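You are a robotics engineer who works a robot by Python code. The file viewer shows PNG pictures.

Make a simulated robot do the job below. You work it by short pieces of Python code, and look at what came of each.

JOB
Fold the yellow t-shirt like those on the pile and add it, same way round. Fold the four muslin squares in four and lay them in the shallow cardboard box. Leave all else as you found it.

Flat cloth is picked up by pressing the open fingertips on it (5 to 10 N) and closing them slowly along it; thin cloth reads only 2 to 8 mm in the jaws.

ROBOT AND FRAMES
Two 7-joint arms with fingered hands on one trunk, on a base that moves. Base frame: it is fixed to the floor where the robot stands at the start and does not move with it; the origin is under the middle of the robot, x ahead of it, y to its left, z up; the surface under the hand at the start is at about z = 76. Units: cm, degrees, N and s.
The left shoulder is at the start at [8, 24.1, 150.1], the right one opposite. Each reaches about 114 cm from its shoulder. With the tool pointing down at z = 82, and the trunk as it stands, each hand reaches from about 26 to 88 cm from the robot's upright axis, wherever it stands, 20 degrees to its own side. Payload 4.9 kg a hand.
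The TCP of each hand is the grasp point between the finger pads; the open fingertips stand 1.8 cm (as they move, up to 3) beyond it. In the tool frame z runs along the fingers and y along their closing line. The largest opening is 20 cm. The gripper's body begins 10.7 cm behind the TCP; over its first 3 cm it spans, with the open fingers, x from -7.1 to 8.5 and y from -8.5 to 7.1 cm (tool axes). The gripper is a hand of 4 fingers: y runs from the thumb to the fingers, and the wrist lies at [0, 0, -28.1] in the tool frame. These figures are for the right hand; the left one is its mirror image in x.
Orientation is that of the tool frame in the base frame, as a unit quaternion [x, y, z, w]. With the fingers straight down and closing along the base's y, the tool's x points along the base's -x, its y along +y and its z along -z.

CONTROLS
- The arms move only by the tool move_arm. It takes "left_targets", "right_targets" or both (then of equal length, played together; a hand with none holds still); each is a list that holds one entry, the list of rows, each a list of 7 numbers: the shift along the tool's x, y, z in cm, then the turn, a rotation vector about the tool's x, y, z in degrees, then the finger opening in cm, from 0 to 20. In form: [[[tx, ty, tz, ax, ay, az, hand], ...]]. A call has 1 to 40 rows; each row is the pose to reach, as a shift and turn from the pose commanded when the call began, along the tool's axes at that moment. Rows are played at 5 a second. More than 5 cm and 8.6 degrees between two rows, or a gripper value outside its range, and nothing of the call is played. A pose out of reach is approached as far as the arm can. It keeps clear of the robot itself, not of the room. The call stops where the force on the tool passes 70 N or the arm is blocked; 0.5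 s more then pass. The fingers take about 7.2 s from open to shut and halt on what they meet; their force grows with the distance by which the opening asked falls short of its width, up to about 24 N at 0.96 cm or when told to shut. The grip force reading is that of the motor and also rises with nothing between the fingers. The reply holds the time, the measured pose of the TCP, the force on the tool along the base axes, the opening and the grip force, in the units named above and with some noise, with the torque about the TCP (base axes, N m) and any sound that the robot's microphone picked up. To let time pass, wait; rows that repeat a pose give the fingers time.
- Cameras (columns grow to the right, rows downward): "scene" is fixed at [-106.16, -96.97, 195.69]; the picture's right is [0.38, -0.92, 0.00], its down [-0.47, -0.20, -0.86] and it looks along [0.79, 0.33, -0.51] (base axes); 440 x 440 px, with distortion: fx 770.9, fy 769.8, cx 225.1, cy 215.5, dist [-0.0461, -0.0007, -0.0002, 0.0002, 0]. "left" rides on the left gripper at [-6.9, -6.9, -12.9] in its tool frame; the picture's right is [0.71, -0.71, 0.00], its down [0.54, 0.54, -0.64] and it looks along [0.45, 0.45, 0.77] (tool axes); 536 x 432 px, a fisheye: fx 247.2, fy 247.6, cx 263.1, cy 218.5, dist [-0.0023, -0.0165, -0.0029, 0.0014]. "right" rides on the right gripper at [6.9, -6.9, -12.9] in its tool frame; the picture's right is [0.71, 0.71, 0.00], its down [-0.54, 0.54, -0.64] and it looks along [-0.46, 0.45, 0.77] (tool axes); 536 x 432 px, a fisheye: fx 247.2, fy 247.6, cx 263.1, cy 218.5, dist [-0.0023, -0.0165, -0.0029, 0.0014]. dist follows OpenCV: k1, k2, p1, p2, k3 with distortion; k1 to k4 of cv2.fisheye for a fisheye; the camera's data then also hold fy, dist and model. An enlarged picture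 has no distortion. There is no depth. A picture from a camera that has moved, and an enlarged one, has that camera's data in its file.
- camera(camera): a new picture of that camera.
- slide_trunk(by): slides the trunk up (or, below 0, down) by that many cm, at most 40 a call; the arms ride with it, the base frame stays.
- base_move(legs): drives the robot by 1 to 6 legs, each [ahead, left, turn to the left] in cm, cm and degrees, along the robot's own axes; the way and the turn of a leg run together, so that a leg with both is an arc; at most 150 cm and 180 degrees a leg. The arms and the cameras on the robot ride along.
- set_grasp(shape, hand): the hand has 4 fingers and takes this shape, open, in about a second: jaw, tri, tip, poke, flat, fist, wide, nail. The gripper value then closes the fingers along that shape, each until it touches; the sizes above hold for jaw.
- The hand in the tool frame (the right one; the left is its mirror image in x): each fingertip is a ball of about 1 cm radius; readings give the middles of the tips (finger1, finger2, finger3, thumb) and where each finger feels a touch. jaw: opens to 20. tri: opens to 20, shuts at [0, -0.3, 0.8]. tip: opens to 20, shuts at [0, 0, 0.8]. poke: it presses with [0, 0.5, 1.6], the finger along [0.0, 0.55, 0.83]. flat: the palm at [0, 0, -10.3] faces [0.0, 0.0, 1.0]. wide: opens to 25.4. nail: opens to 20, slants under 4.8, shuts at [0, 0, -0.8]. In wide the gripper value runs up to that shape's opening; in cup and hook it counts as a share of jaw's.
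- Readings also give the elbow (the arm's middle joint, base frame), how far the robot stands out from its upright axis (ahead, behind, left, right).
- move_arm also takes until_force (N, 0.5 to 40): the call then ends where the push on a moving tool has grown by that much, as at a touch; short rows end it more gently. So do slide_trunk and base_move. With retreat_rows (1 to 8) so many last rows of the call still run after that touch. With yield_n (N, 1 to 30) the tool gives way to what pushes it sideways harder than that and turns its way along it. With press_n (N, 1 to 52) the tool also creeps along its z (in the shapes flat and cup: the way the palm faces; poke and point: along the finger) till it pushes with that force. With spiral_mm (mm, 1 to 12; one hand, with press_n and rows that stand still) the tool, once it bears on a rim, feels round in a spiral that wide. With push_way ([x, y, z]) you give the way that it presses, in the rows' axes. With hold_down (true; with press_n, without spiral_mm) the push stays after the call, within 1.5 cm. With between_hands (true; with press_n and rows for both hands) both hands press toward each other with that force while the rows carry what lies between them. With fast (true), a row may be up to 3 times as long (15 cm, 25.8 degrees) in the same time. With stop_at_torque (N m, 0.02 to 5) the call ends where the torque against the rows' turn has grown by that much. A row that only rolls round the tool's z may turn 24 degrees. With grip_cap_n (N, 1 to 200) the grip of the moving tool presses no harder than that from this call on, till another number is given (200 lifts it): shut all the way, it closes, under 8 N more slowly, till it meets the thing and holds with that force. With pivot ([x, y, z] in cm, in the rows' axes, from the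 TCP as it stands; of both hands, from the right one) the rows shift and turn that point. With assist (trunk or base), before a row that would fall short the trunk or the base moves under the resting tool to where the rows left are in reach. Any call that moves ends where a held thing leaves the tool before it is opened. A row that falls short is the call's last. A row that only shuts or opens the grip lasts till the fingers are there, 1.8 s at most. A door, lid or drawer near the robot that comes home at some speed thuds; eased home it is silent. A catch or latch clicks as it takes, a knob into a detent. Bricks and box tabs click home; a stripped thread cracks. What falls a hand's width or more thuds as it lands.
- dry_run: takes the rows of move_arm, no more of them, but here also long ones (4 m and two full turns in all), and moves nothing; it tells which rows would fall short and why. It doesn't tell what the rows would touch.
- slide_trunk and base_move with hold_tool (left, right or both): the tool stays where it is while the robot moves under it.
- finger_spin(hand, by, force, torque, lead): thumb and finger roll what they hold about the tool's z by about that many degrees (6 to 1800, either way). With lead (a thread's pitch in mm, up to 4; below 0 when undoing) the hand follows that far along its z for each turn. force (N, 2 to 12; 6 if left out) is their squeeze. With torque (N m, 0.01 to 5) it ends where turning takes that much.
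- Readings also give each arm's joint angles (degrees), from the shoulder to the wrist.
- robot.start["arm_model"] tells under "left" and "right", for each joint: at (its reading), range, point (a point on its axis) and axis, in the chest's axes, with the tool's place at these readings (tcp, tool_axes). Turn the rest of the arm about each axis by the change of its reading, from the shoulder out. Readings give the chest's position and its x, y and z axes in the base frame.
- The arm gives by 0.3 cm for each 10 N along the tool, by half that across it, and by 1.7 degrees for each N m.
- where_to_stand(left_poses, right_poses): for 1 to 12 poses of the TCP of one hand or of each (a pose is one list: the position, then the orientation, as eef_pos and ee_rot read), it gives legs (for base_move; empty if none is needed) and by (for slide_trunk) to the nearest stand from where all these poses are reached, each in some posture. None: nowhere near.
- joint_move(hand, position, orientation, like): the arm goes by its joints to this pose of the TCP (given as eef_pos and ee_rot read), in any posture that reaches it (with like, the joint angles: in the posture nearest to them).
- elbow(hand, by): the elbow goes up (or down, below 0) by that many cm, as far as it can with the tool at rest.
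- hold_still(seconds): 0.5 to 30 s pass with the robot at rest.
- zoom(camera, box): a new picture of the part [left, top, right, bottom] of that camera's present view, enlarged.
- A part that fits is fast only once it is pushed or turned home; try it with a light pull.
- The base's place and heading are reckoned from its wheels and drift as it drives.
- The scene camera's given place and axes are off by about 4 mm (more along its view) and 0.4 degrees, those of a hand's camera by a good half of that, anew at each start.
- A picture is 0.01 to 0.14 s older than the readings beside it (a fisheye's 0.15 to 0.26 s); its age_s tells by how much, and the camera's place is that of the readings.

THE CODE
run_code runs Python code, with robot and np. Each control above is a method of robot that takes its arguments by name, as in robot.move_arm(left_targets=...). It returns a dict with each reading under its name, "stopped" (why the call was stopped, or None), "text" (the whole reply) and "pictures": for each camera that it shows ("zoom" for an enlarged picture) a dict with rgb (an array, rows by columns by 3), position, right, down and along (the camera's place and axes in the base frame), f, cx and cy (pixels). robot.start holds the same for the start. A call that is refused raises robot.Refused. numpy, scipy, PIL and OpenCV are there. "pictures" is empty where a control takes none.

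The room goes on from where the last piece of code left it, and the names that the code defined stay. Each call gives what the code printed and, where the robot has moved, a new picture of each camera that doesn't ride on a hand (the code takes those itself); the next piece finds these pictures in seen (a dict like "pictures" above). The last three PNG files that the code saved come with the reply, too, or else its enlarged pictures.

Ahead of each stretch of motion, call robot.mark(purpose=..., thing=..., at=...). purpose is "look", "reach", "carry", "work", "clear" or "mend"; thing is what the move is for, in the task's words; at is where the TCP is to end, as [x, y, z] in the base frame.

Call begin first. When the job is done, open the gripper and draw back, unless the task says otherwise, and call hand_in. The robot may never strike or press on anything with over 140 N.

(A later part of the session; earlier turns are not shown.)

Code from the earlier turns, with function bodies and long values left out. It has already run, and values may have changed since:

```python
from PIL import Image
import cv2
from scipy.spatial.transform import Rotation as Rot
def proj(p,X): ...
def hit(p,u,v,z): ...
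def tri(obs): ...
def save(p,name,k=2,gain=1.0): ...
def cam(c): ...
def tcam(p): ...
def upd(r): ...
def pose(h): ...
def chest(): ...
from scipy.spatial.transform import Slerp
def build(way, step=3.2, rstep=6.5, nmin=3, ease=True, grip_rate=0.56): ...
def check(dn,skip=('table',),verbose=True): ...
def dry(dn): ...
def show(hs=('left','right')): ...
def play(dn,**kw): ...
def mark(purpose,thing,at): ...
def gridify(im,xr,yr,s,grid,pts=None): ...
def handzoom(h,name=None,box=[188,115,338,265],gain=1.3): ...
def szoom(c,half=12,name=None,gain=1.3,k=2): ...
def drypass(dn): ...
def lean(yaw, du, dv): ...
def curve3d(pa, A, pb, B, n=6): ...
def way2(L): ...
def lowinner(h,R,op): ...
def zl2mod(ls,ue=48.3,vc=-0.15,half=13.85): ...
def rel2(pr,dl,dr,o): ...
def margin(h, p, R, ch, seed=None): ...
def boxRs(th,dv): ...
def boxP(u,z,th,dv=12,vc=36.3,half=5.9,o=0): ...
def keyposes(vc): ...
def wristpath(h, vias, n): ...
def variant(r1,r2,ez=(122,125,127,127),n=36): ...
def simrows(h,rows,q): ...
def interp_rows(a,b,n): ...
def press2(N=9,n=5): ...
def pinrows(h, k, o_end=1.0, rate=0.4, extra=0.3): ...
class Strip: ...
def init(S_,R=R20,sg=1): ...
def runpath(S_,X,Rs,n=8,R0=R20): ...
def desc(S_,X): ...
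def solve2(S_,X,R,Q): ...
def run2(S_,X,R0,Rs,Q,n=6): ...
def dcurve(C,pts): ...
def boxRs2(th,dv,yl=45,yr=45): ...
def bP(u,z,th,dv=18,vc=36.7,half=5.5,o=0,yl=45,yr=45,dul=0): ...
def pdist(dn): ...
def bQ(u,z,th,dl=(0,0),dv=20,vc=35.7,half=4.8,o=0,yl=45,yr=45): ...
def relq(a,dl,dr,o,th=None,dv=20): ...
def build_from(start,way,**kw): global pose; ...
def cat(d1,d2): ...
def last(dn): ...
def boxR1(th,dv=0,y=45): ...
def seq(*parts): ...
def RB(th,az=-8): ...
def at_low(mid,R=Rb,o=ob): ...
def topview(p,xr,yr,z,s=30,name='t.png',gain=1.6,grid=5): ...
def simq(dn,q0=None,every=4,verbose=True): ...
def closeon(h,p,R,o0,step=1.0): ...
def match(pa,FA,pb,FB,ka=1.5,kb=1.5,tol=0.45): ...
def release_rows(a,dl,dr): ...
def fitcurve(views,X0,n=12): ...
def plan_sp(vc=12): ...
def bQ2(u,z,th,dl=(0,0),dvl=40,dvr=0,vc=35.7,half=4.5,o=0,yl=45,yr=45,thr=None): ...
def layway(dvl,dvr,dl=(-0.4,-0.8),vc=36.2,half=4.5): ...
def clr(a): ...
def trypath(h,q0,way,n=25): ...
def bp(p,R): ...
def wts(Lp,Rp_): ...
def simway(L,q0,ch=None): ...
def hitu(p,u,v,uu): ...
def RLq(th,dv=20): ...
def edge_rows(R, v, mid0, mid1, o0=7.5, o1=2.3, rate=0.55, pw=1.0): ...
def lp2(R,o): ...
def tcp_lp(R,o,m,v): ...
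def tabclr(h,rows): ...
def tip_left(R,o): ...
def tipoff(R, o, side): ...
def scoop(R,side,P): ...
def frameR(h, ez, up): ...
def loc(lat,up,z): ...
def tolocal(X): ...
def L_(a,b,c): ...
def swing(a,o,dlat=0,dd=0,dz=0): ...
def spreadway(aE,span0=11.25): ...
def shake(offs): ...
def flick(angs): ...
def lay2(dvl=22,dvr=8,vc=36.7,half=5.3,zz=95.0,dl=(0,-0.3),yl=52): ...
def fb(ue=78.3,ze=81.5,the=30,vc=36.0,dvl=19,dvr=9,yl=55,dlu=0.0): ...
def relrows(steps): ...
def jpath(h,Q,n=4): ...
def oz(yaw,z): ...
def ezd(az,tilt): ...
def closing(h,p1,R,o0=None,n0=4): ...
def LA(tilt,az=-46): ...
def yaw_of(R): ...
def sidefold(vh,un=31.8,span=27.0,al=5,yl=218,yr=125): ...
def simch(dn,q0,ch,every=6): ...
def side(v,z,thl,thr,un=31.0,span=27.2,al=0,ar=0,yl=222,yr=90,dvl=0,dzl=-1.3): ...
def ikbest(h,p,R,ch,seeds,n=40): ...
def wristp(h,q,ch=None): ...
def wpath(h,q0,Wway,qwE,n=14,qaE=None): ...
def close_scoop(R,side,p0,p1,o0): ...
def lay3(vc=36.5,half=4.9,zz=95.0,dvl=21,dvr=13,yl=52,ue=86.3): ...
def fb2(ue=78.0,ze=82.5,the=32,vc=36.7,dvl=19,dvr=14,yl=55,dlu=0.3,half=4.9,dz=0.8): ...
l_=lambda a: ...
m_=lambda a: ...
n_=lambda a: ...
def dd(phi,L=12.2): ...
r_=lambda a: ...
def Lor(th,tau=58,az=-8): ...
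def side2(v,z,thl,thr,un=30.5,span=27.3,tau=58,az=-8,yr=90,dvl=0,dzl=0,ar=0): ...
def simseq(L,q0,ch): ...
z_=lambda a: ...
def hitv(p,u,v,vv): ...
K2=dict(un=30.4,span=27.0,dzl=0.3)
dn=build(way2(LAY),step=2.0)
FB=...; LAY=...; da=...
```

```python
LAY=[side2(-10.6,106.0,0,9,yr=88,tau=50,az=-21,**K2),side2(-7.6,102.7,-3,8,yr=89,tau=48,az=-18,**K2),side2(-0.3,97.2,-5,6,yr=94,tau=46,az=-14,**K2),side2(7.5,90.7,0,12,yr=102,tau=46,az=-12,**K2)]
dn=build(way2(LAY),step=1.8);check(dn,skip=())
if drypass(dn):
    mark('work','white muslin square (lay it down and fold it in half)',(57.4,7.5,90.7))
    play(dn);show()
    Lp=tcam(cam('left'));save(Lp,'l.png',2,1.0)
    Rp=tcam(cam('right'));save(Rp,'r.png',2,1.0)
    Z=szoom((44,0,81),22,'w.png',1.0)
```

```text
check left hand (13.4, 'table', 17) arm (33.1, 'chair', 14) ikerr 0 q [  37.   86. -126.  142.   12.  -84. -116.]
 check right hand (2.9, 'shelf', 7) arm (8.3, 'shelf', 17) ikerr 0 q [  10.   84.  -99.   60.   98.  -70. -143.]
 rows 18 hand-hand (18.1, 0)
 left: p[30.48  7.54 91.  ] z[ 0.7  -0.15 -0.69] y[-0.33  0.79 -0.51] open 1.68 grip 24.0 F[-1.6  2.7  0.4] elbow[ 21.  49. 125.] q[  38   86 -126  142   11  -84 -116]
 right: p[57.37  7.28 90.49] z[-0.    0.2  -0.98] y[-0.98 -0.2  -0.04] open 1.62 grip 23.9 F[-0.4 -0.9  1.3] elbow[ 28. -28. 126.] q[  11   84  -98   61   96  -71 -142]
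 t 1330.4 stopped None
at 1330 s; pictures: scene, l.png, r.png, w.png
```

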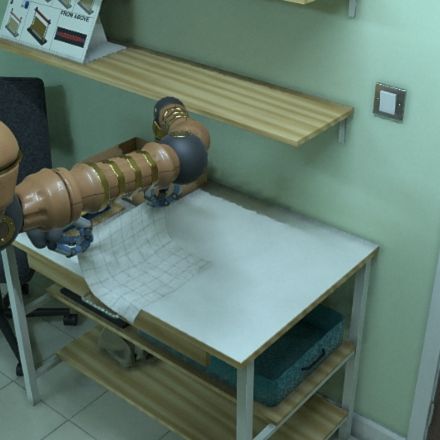

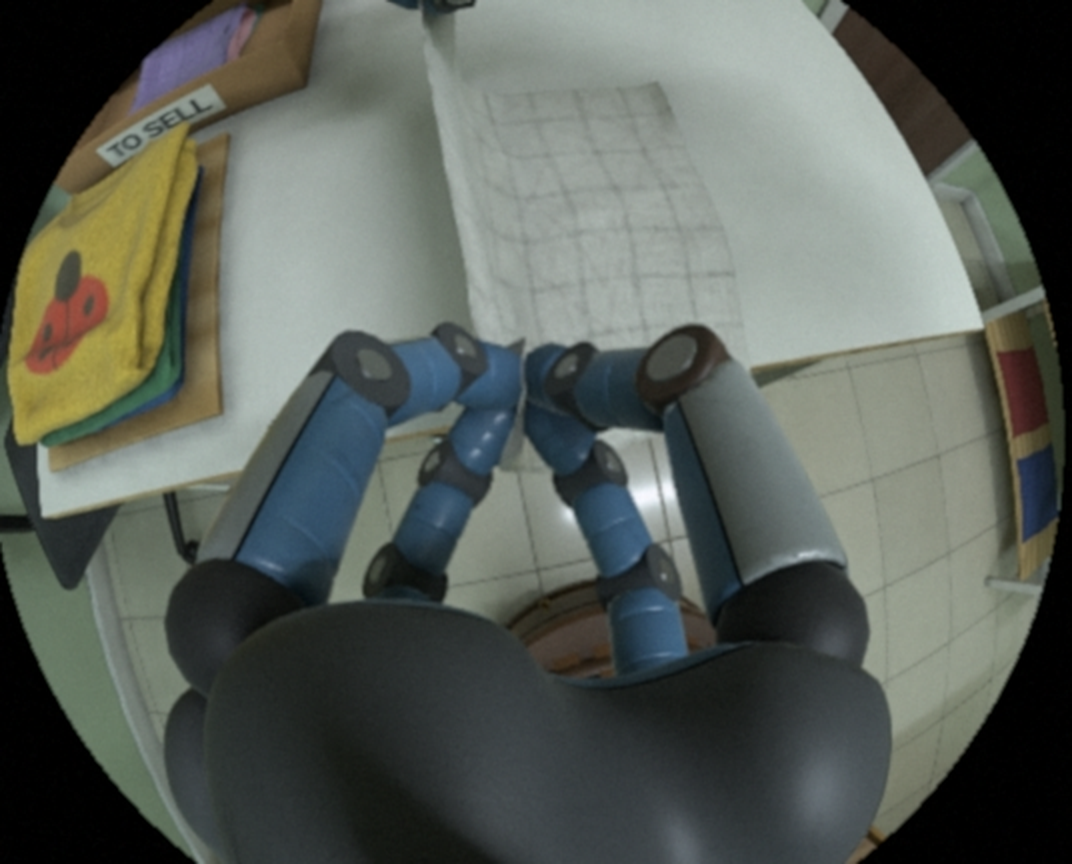

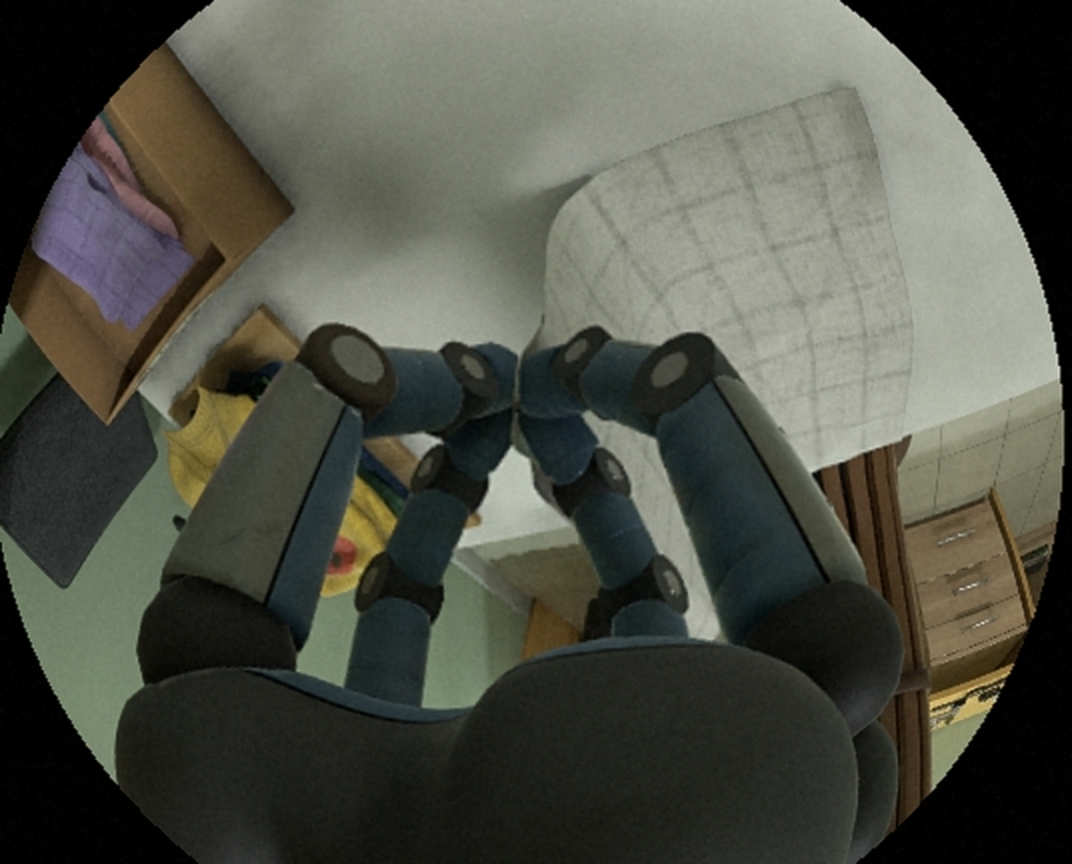

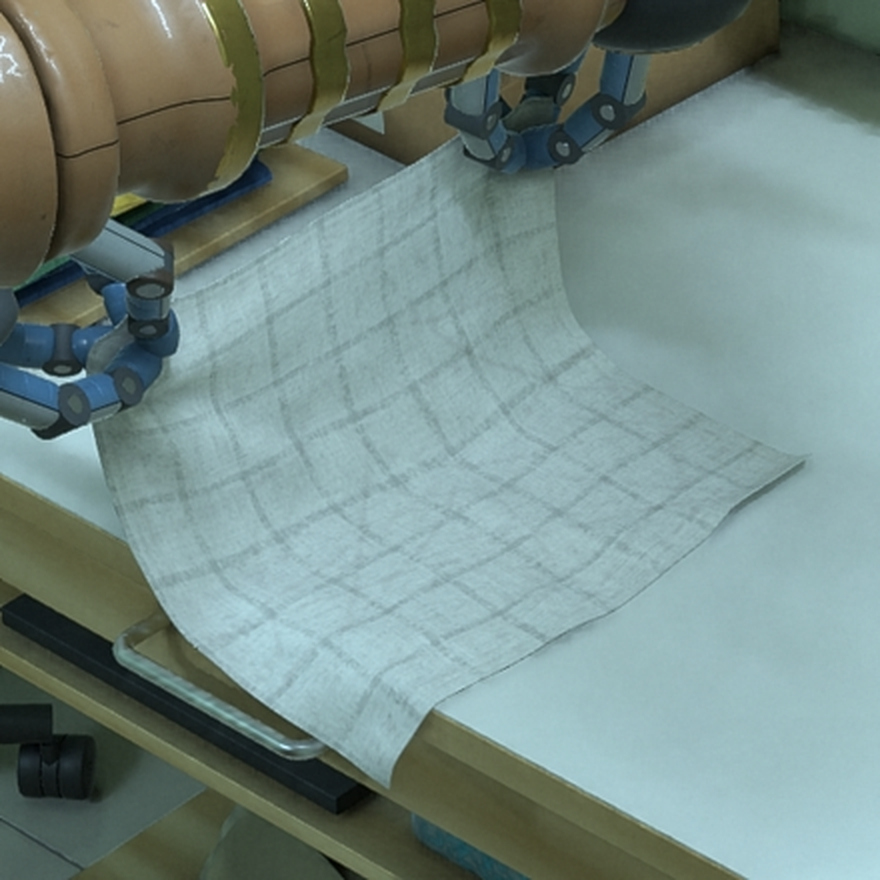

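```python
z_=lambda a:(Z,a[0]/2,a[1]/2)
print('far corner',tri([z_((805,457)),(Rp,855/2,87/2),(Lp,657/2,82/2)]),hit(Rp,855/2,87/2,76.5).round(1),hit(Lp,657/2,82/2,76.5).round(1))
for a in [(860,95),(875,150),(890,230),(912,320),(906,420)]: print('R hem',hit(Rp,a[0]/2,a[1]/2,76.2).round(1))
for a in [(700,195),(732,260),(747,350)]: print('L hem',hit(Lp,a[0]/2,a[1]/2,76.2).round(1))
for a in [(800,99),(720,125),(650,150),(595,175)]: print('R far side',hit(Rp,a[0]/2,a[1]/2,76.2).round(1))
for a in [(433,708),(520,660),(620,610),(715,535)]: print('S hem',hit(*z_(a),76.2).round(1))
print('near corner',[hitv(*z_((389,789)),v) for v in (-9,-10,-11)])
print('near side',[hit(*z_(a),z).round(1) for a,z in [((300,725),75),((190,645),76),((155,595),77)]])
```

```text
far corner (array([ 59.47, -10.77,  76.48]), [0.04, 0.19, 0.2]) [ 59.4 -10.9  76.5] [ 59.4 -10.5  76.5]
R hem [ 58.8 -11.2  76.2]
R hem [ 55.7 -10.9  76.2]
R hem [ 50.7 -10.6  76.2]
R hem [ 43.9 -11.1  76.2]
R hem [ 34.7 -10.   76.2]
L hem [46.7 -9.7 76.2]
L hem [ 40.9 -10.3  76.2]
L hem [34.  -9.1 76.2]
R far side [59.5 -7.7 76.2]
R far side [59.7 -3.  76.2]
R far side [59.9  0.9 76.2]
R far side [59.9  4.1 76.2]
S hem [ 32.5 -10.2  76.2]
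S hem [ 37.8 -10.8  76.2]
S hem [ 43.8 -11.9  76.2]
S hem [ 51.6 -11.4  76.2]
near corner [array([30.3, -9. , 72.1]), array([ 29.4, -10. ,  73.1]), array([ 28.5, -11. ,  74.2])]
near side [array([28.6, -5. , 75. ]), array([28.8,  2.7, 76. ]), array([29.7,  6. , 77. ])]
at 1330 s; pictures: none, as the robot has not moved
```

```python
K3=dict(un=30.4,span=27.1)
FB=[side2(5,88.7,10,17,yr=103,tau=46,az=-14,dvl=0.2,dzl=0.2,**K3),side2(-0.3,85.0,22,24,yr=105,tau=48,az=-16,ar=-4,dvl=0.4,dzl=0.1,**K3),side2(-4.8,81.8,32,29,yr=107,tau=50,az=-18,ar=-7,dvl=0.7,**K3),side2(-8.8,79.8,38,32,yr=108,tau=52,az=-20,ar=-8,dvl=0.8,**K3)]
dn=build(way2(FB),step=1.7);check(dn,skip=())
if drypass(dn):
    mark('work','white muslin square (lay it down and fold it in half)',(57.5,-8.8,79.8))
    play(dn);show()
    Lp=tcam(cam('left'));save(Lp,'l.png',2,1.0)
    Rp=tcam(cam('right'));save(Rp,'r.png',2,1.0)
    Z=szoom((44,-3,77),21,'w.png',1.0)
```

```text
check left hand (2.7, 'table', 13) arm (27.7, 'table', 13) ikerr 0 q [  -3.   77. -125.  110.   30. -102. -134.]
 check right hand (2.1, 'table', 13) arm (7.9, 'shelf', 1) ikerr 0.2 q [  37.   68.  -96.   71.   96.  -53. -171.]
 rows 14 hand-hand (18.5, 13)
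 left: p[30.41 -7.95 79.7 ] z[ 0.74  0.17 -0.65] y[-0.16  0.98  0.07] open 1.65 grip 24.1 F[0.7 1.6 1.2] elbow[ 26.  19. 118.] q[  -2   77 -126  111   30 -102 -134]
 right: p[57.59 -8.82 79.88] z[ 0.14  0.52 -0.84] y[-0.93 -0.22 -0.29] open 1.59 grip 24.2 F[-0.2  0.4  0.9] elbow[ 20. -46. 114.] q[  37   69  -97   72   96  -52 -170]
 t 1334.4 stopped None
at 1335 s; pictures: scene, l.png, r.png, w.png
```

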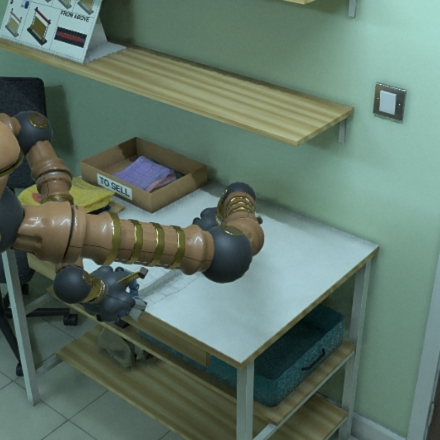

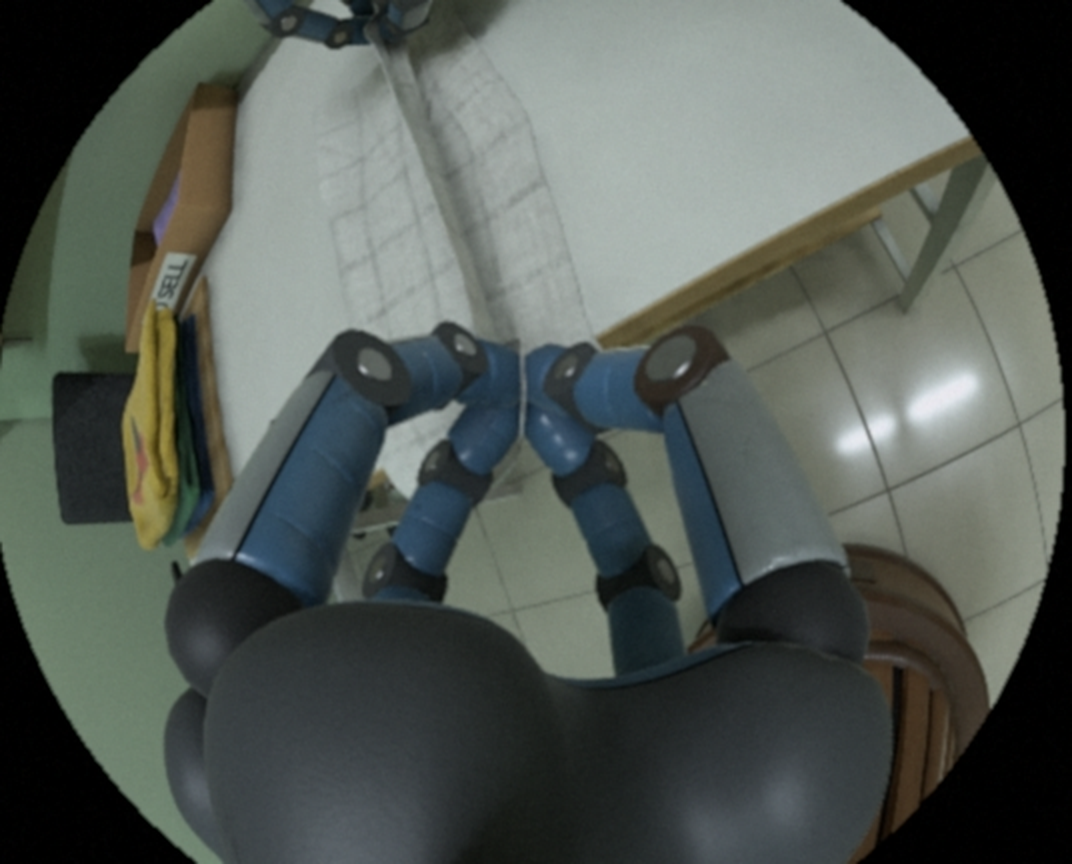

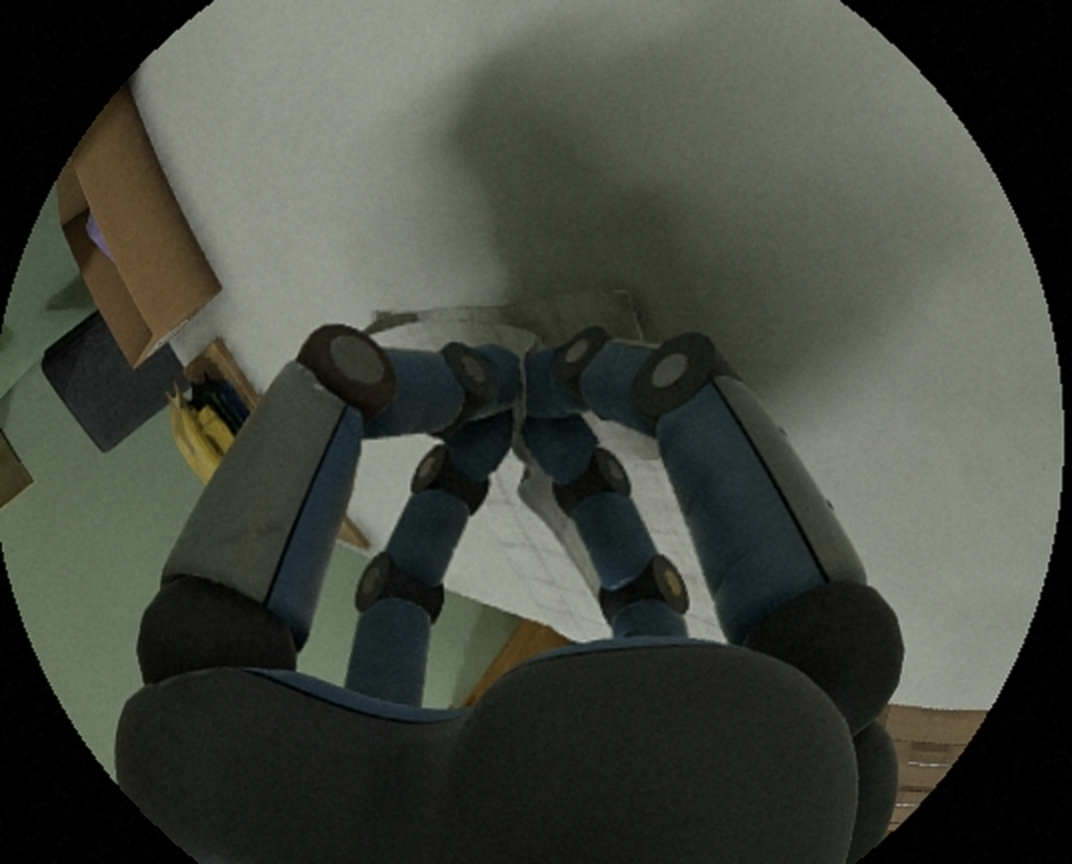

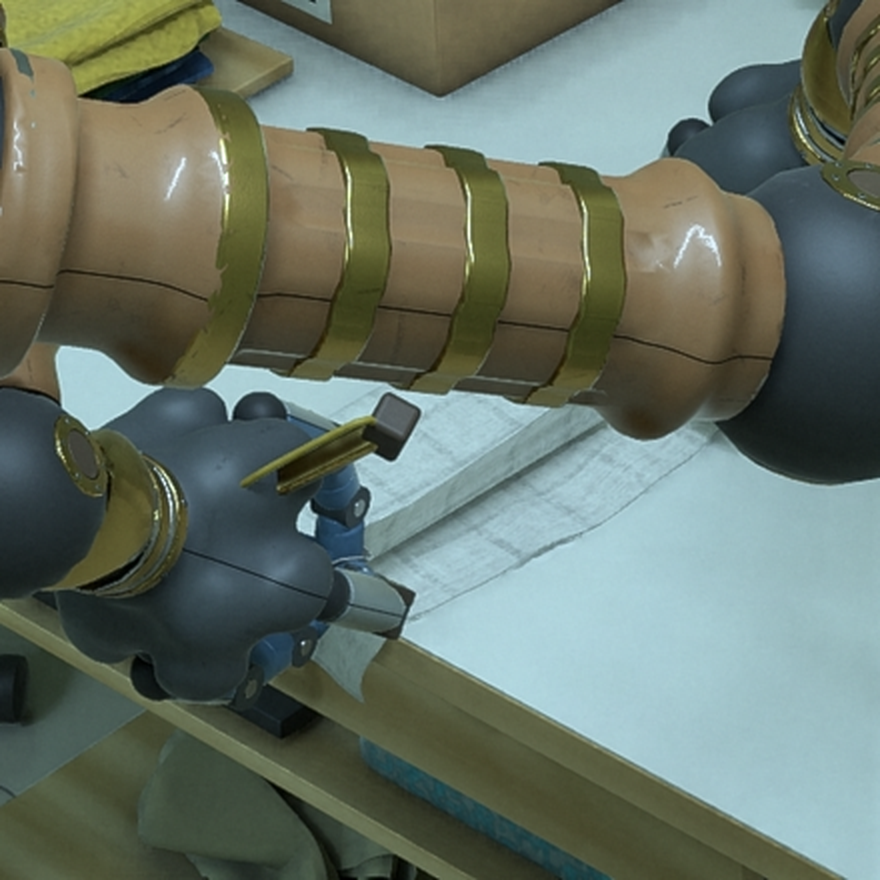

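```python
L1=handzoom('left','l1.png',[130,0,330,200],1.15)
z_=lambda a:(Z,a[0]/2,a[1]/2)
for a in [(318,130),(325,200),(335,260),(347,305)]: print('crease',hit(Lp,a[0]/2,a[1]/2,77.3).round(1))
for a in [(470,30),(525,110),(555,200),(595,340)]: print('hem',hit(Lp,a[0]/2,a[1]/2,76.2).round(1))
print('far corner',hit(Rp,628/2,291/2,76.4).round(1),'crease far',hit(Rp,375/2,312/2,76.3).round(1))
print('top band upper');curve3d(Z,np.array([(368,528),(450,478),(560,408)])/2,Lp,np.array([(372,30),(395,90),(430,180),(460,270),(478,335)])/2,4)
print('top band lower');curve3d(Z,np.array([(372,558),(480,493),(603,423)])/2,Lp,np.array([(405,55),(425,110),(455,200),(485,280),(505,338)])/2,4)
print('top band lower2');curve3d(Z,np.array([(372,558),(480,493),(603,423)])/2,Lp,np.array([(385,45),(410,110),(440,180),(470,260),(492,335)])/2,4)
```

```text
crease [58.2  1.7 77.3]
crease [50.7  2.2 77.3]
crease [45.6  2.4 77.3]
crease [42.   2.3 77.3]
hem [ 53.8 -11.7  76.2]
hem [ 44.6 -11.8  76.2]
hem [ 39.  -10.9  76.2]
hem [32.6 -9.9 76.2]
far corner [ 59.7 -12.   76.4] crease far [61.5  1.6 76.3]
top band upper
[184. 264.] 139 (array([35.98, -5.93, 77.69]), [0.04, 0.04])
[216. 244.] 101 (array([40.07, -6.21, 77.74]), [0.05, 0.05])
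[248. 224.] 70 (array([44.28, -6.38, 77.8 ]), [0.04, 0.04])
[280. 204.] 46 (array([49.03, -6.14, 77.46]), [0.03, 0.03])
top band lower
[186. 279.] 138 (array([36.15, -5.89, 75.85]), [0.03, 0.03])
[224. 256.] 93 (array([41.55, -5.69, 75.32]), [0.04, 0.04])
[263. 234.] 58 (array([46.93, -5.69, 74.96]), [0.04, 0.04])
[302. 212.] 32 (array([52.71, -5.52, 74.26]), [0.03, 0.03])
top band lower2
[186. 279.] 138 (array([37.73, -4.22, 74.13]), [0.03, 0.03])
[224. 256.] 99 (array([42.8 , -4.39, 73.97]), [0.05, 0.05])
[263. 234.] 68 (array([48.91, -3.77, 72.93]), [0.04, 0.04])
[302. 212.] 46 (array([55.97, -2.52, 71.17]), [0.03, 0.03])
at 1335 s; pictures: l1.png
```

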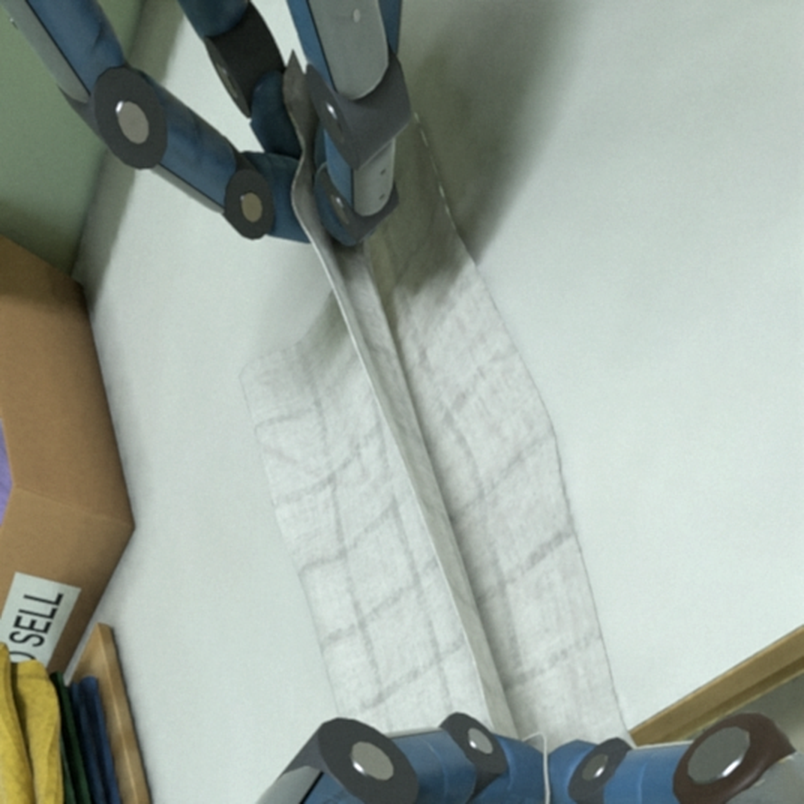

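```python
pl,Rl=pose('left');prr,Rr_=pose('right')
W={'left':[(pl+[0.15,-0.3,0],Rl,2.2),(pl+[0,-1.0,0],Rl,4),(pl+[-2.5,-4,0.8],Lor(36,54,-22),4),(pl+[-5.5,-5.5,3],Lor(28,58,-24),4)],
   'right':[(prr+[-0.15,-0.7,0],lean(105,8,32),2.2),(prr+[0,-1.8,0.1],lean(103,8,32),4),(prr+[0,-6,1.2],lean(96,10,30),4),(prr+[-1.5,-9,6],lean(84,16,26),4)]}
dn=build(W,step=1.8);check(dn,skip=())
if drypass(dn):
    mark('clear','white muslin square',W['right'][-1][0])
    play(dn);show()
    Lp=tcam(cam('left'));save(Lp,'l.png',2,1.0)
    Rp=tcam(cam('right'));save(Rp,'r.png',2,1.0)
    Z=szoom((44,-3,77),21,'w.png',1.0)
```

```text
check left hand (2.0, 'table', 1) arm (27.5, 'table', 2) ikerr 0 q [  -5.   76. -125.  118.   21. -103. -126.]
 check right hand (0.9, 'table', 6) arm (14.3, 'shelf', 7) ikerr 0 q [  49.   76. -101.   87.   88.  -49. -138.]
 rows 15 hand-hand (16.5, 7)
 left: p[ 24.9  -13.51  82.69] z[ 0.78 -0.05 -0.63] y[-0.06  0.99 -0.15] open 3.84 grip 0.0 F[-1.3  2.9  0.3] elbow[ 26.  18. 118.] q[  -4   76 -125  119   20 -104 -126]
 right: p[ 56.12 -17.87  85.76] z[ 0.26  0.44 -0.86] y[-0.97  0.15 -0.21] open 3.96 grip 0.0 F[ 2.5 -1.4  1.8] elbow[ 16. -54. 119.] q[  49   76 -101   88   88  -50 -138]
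 t 1338.1 stopped None
at 1338 s; pictures: scene, l.png, r.png, w.png
```

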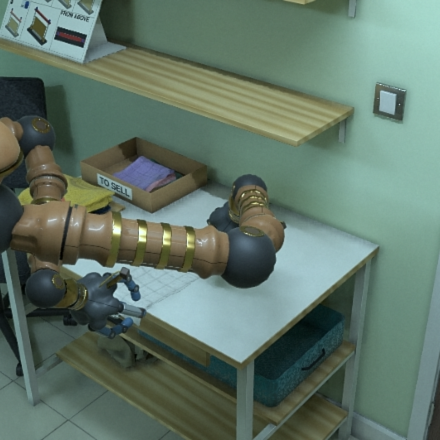

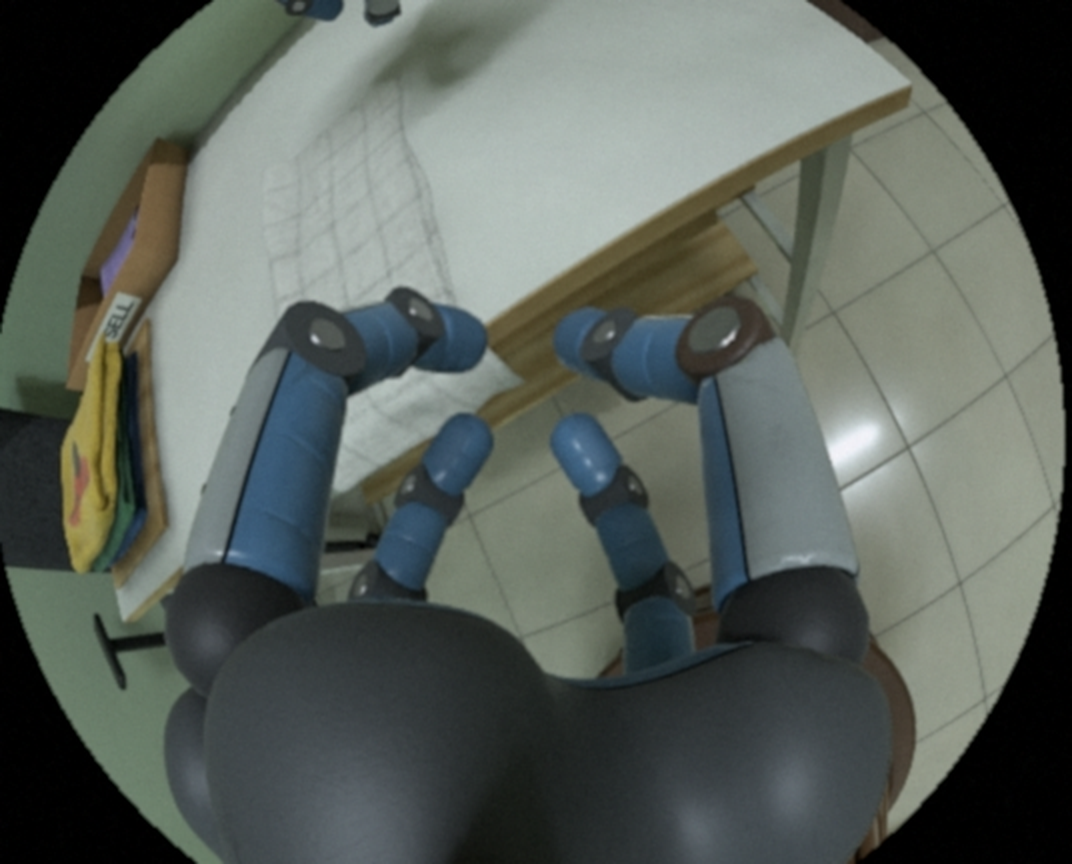

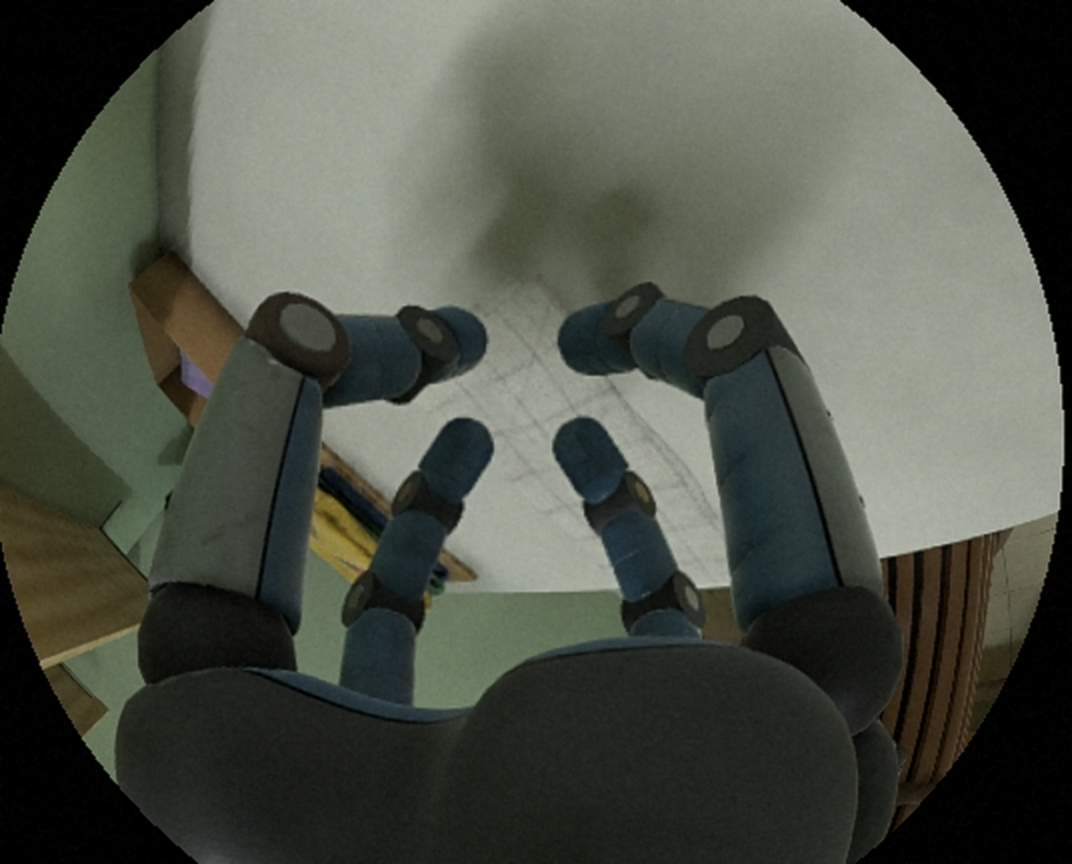

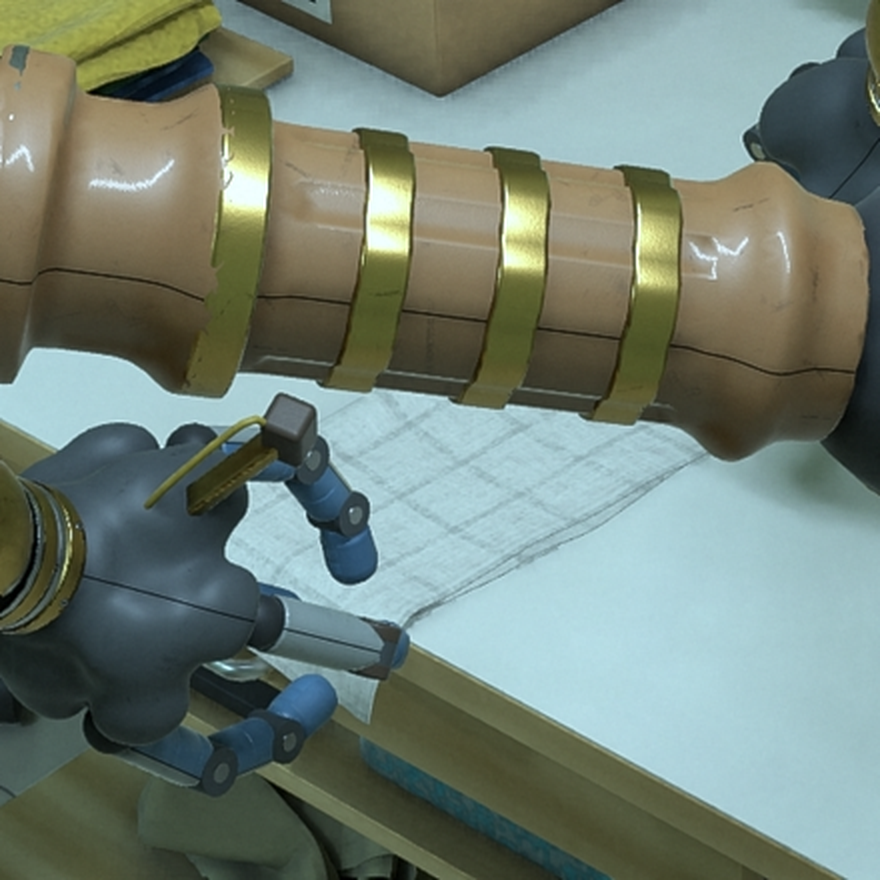

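```python
L1=handzoom('left','l1.png',[90,20,330,260],1.15)
def topv(p,xr,yr,z,name,s=22,lo=2,hi=99.5):
    xs=np.arange(xr[1],xr[0],-1/s);ys=np.arange(yr[1],yr[0],-1/s);Y,X=np.meshgrid(ys,xs)
    uv=proj(p,np.stack([X.ravel(),Y.ravel(),np.full(X.size,z)],1)).astype(np.float32)
    im=cv2.remap(np.ascontiguousarray(p['rgb']),uv[:,0].reshape(X.shape),uv[:,1].reshape(X.shape),cv2.INTER_CUBIC).astype(float)
    a,b=lo,hi
    im=np.clip((im-a)/(b-a)*255,0,255).astype(np.uint8);Image.fromarray(gridify(im,xr,yr,s,5,None)).save(name)
topv(L1,(26,64),(-17,9),76.5,'t.png',lo=110,hi=220)
print([hitv(Z,370/2,722/2,v) for v in (-9,-10,-11)],tri([(Z,370/2,722/2),(Lp,525/2,383/2)]))
```

```text
[array([32.3, -9. , 70.2]), array([ 31.4, -10. ,  71.3]), array([ 30.5, -11. ,  72.4])] (array([ 30.57, -10.63,  72.03]), [0.18, 0.18])
at 1338 s; pictures: l1.png, t.png
```

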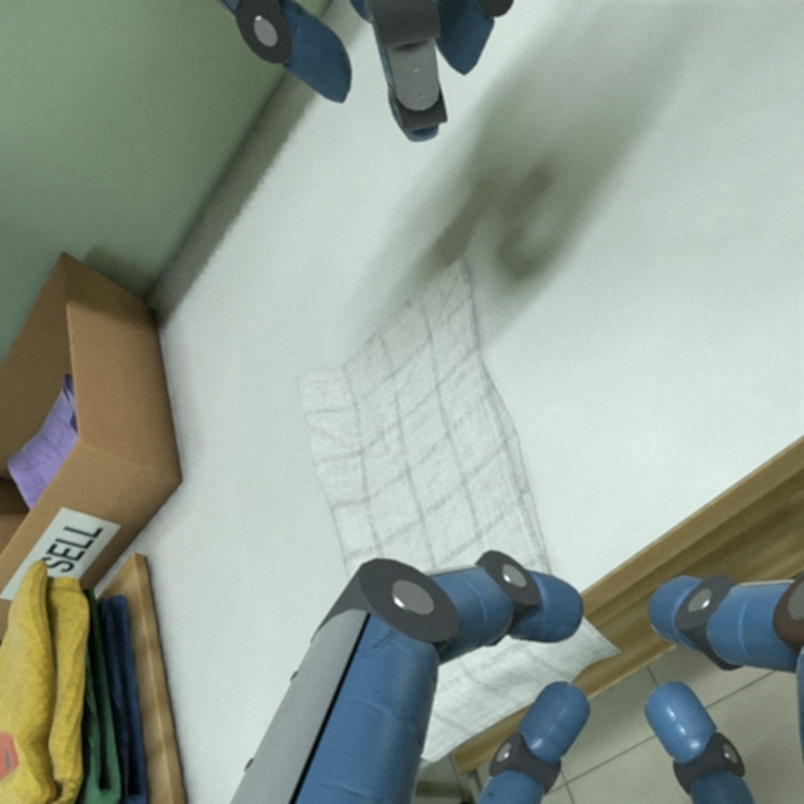

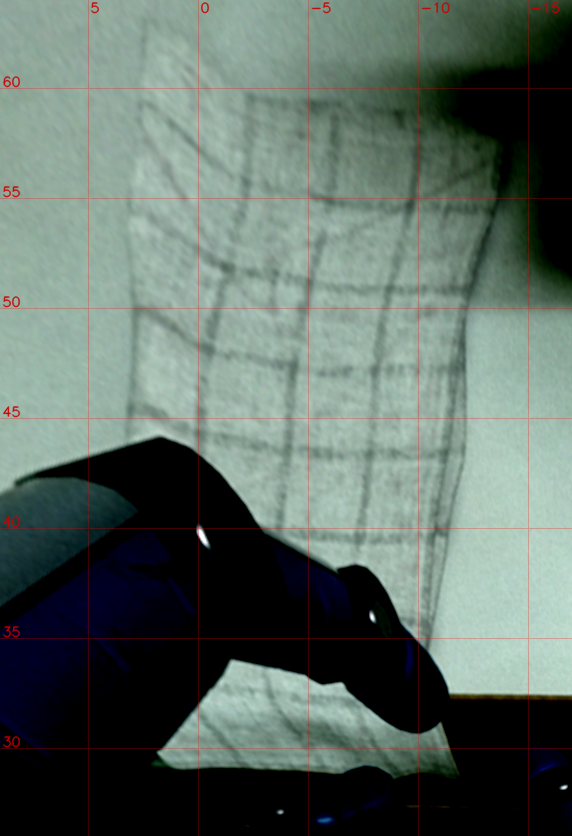

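```python
mark('reach','overhanging end of the white muslin square',(44,-18,86))
r=upd(robot.base_move(legs=[[-12,0,0]]));show();print(chest()[0])
R0=pose('right')[1];sr=Slerp([0,1],Rot.concatenate([R0,RB(76,12)]));L0=pose('left')[1];sl=Slerp([0,1],Rot.concatenate([L0,RB(70,-24)]))
W={'left':[((17,-2,83),sl(0.4),4),((22,8,82),sl(0.8),4.2),((24.5,11,80.5),sl(1),4.4)],
   'right':[((35,-17.5,87),sr(0.4),5),((26,-14,82.5),sr(0.8),7),((24.5,-10.5,76),sr(1),8)]}
dn=build(W,step=2.8);check(dn,skip=());simq(dn);print(drypass(dn));print(tabclr('right',dn['right']))
```

```text
left: p[ 12.71 -13.58  82.67] z[ 0.78 -0.05 -0.63] y[-0.06  0.99 -0.15] open 3.84 grip 0.0 F[-1.2  1.4  1.2] elbow[ 14.  18. 118.] q[  -4   76 -125  119   20 -104 -126]
 right: p[ 43.91 -17.93  85.85] z[ 0.26  0.44 -0.86] y[-0.97  0.15 -0.22] open 3.96 grip 0.1 F[ 2.4 -1.2  1.4] elbow[  3. -54. 119.] q[  49   76 -101   88   88  -50 -138]
 t 1340.0 stopped None
[-35.80577744  -0.3328693  130.91      ]
 check left hand (6.3, 'table', 13) arm (30.9, 'table', 13) ikerr 0.1 q [  48.   75. -146.  120.  -42.  -64. -106.]
 check right hand (5.4, 'table', 13) arm (29.1, 'table', 3) ikerr 0.3 q [  99.   34. -146.  112.  -58.  -38.  -51.]
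 rows 14 hand-hand (12.3, 13)
 sim left margin 1 err 0.1 [[8, 79, -135, 127, 6, -97, -118], [24, 82, -146, 129, -17, -86, -110], [46, 76, -146, 123, -38, -68, -109], [48, 75, -146, 120, -42, -64, -106]]
 sim right margin 1 err 0.3 [[62, 72, -107, 109, 55, -40, -109], [84, 49, -118, 125, 11, -44, -97], [106, 34, -145, 118, -40, -33, -71], [99, 34, -146, 112, -58, -38, -51]]
True
[7.0, 7.4, 7.6, 7.6, 7.5, 7.3, 6.6, 5.9, 5.7, 5.7, 5.7, 6.0, 5.8, 5.4]
at 1340 s; pictures: scene
```

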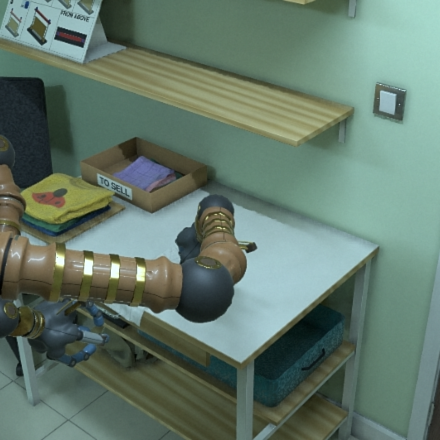

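```python
d2=build_from(last(dn),{'left':[((29,5,76.5),RB(72,-33),4.4)],'right':[((30,-9,74.5),RB(76,11),8)]})
if drypass(cat(dn,d2)):
    mark('reach','overhanging end of the white muslin square',(24.5,-10.5,76))
    play(dn);show()
    Lp=tcam(cam('left'));save(Lp,'l.png',2,1.0)
    Rp=tcam(cam('right'));save(Rp,'r.png',2,1.0)
    Z=szoom((36,-3,76),14,'w.png',1.0)
```

```text
left: p[24.6  11.03 80.49] z[ 0.86 -0.38 -0.34] y[ 0.07  0.74 -0.67] open 4.2 grip 0.0 F[-2.4  3.7  1.1] elbow[ -2.  56. 114.] q[  52   72 -144  120  -43  -61 -110]
 right: p[ 24.59 -10.45  75.94] z[ 0.95  0.2  -0.24] y[-0.32  0.65 -0.69] open 7.89 grip 0.0 F[ 1.7 -4.2  2.1] elbow[-30. -46.  92.] q[ 100   34 -147  112  -58  -37  -52]
 t 1343.9 stopped None
at 1344 s; pictures: scene, l.png, r.png, w.png
```

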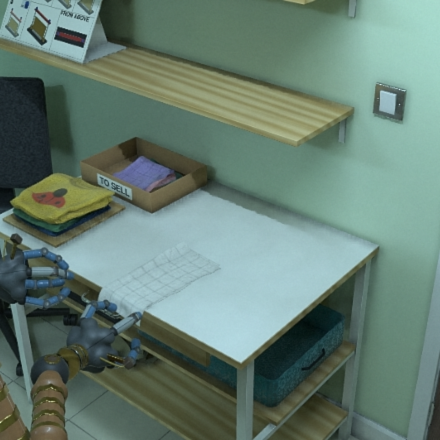

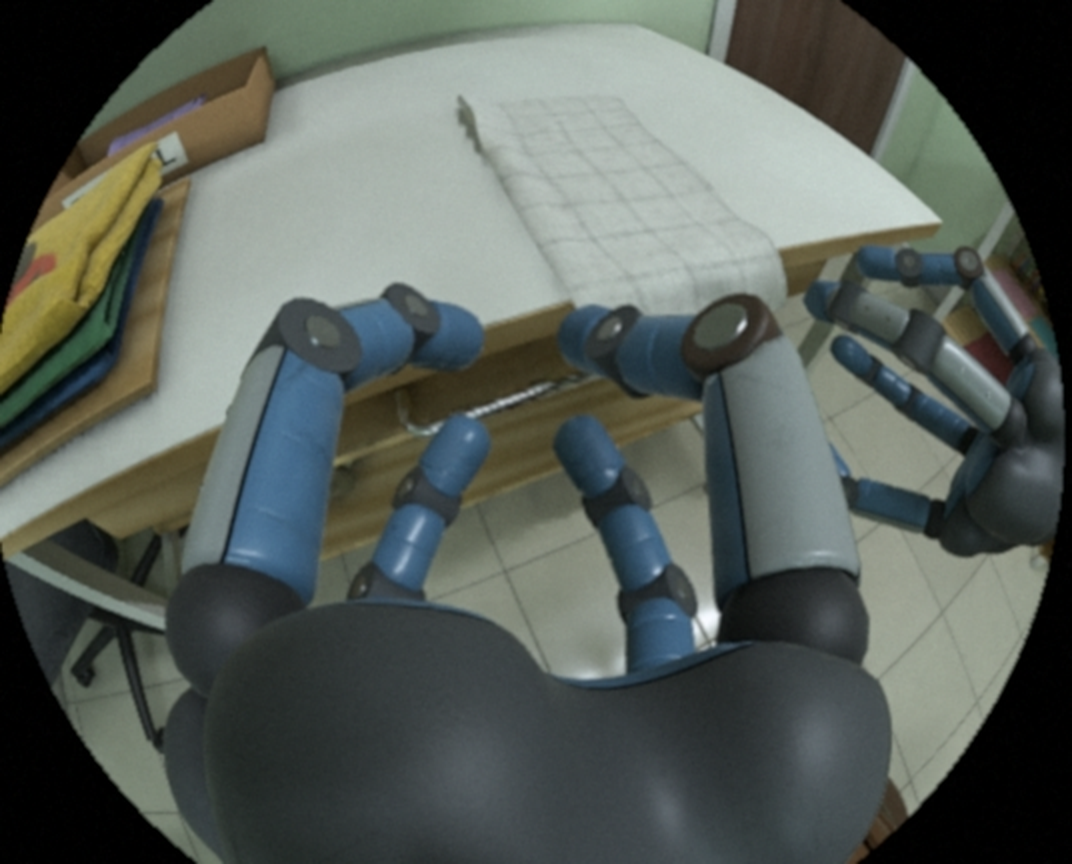

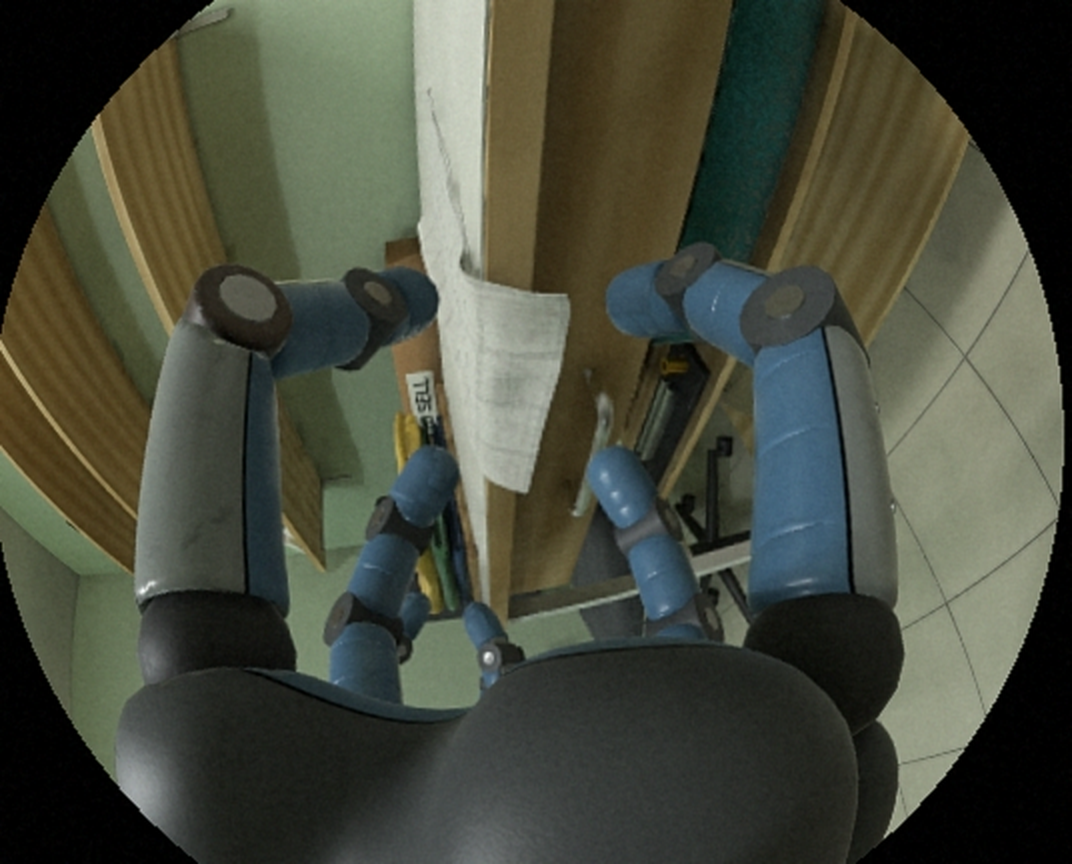

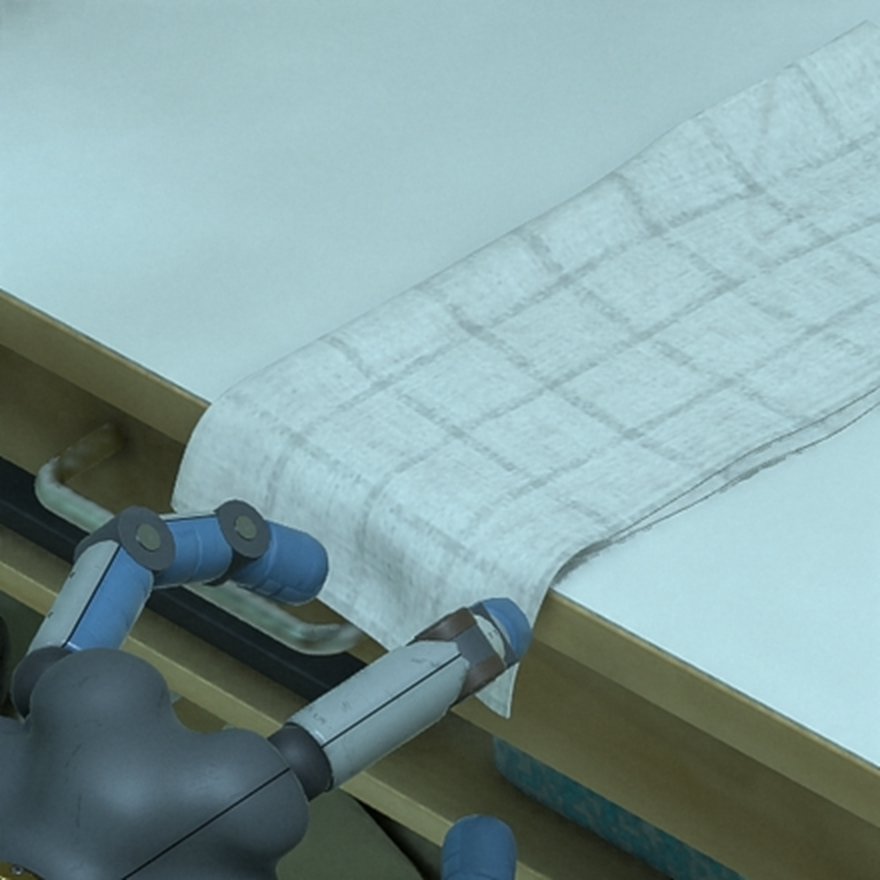

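```python
R1=handzoom('right','r1.png',[195,115,335,255],1.15)
L1=handzoom('left','l1.png',[215,25,415,225],1.05)
Zf=szoom((45,-4,76),19,'w.png',1.0)
z_=lambda a:(Z,a[0]/2,a[1]/2)
print('right corner',tri([z_((508,717)),(Rp,568/2,295/2)]))
print('crease corner',tri([z_((173,508)),(Rp,526/2,492/2)]))
print('hem at edge',tri([z_((575,558)),(Rp,461/2,262/2)]),hit(*z_((553,586)),76).round(1),'crease at edge',hit(*z_((212,402)),76.2).round(1),hit(Lp,572/2,300/2,76.2).round(1))
```

```text
right corner (array([ 30.05, -11.16,  72.74]), [0.21, 0.21])
crease corner (array([29.86,  3.35, 73.87]), [0.12, 0.12])
hem at edge (array([ 33.6 , -10.96,  76.65]), [0.17, 0.17]) [ 32.8 -11.   76. ] crease at edge [32.7  4.1 76.2] [32.5  4.9 76.2]
at 1344 s; pictures: r1.png, l1.png, w.png
```

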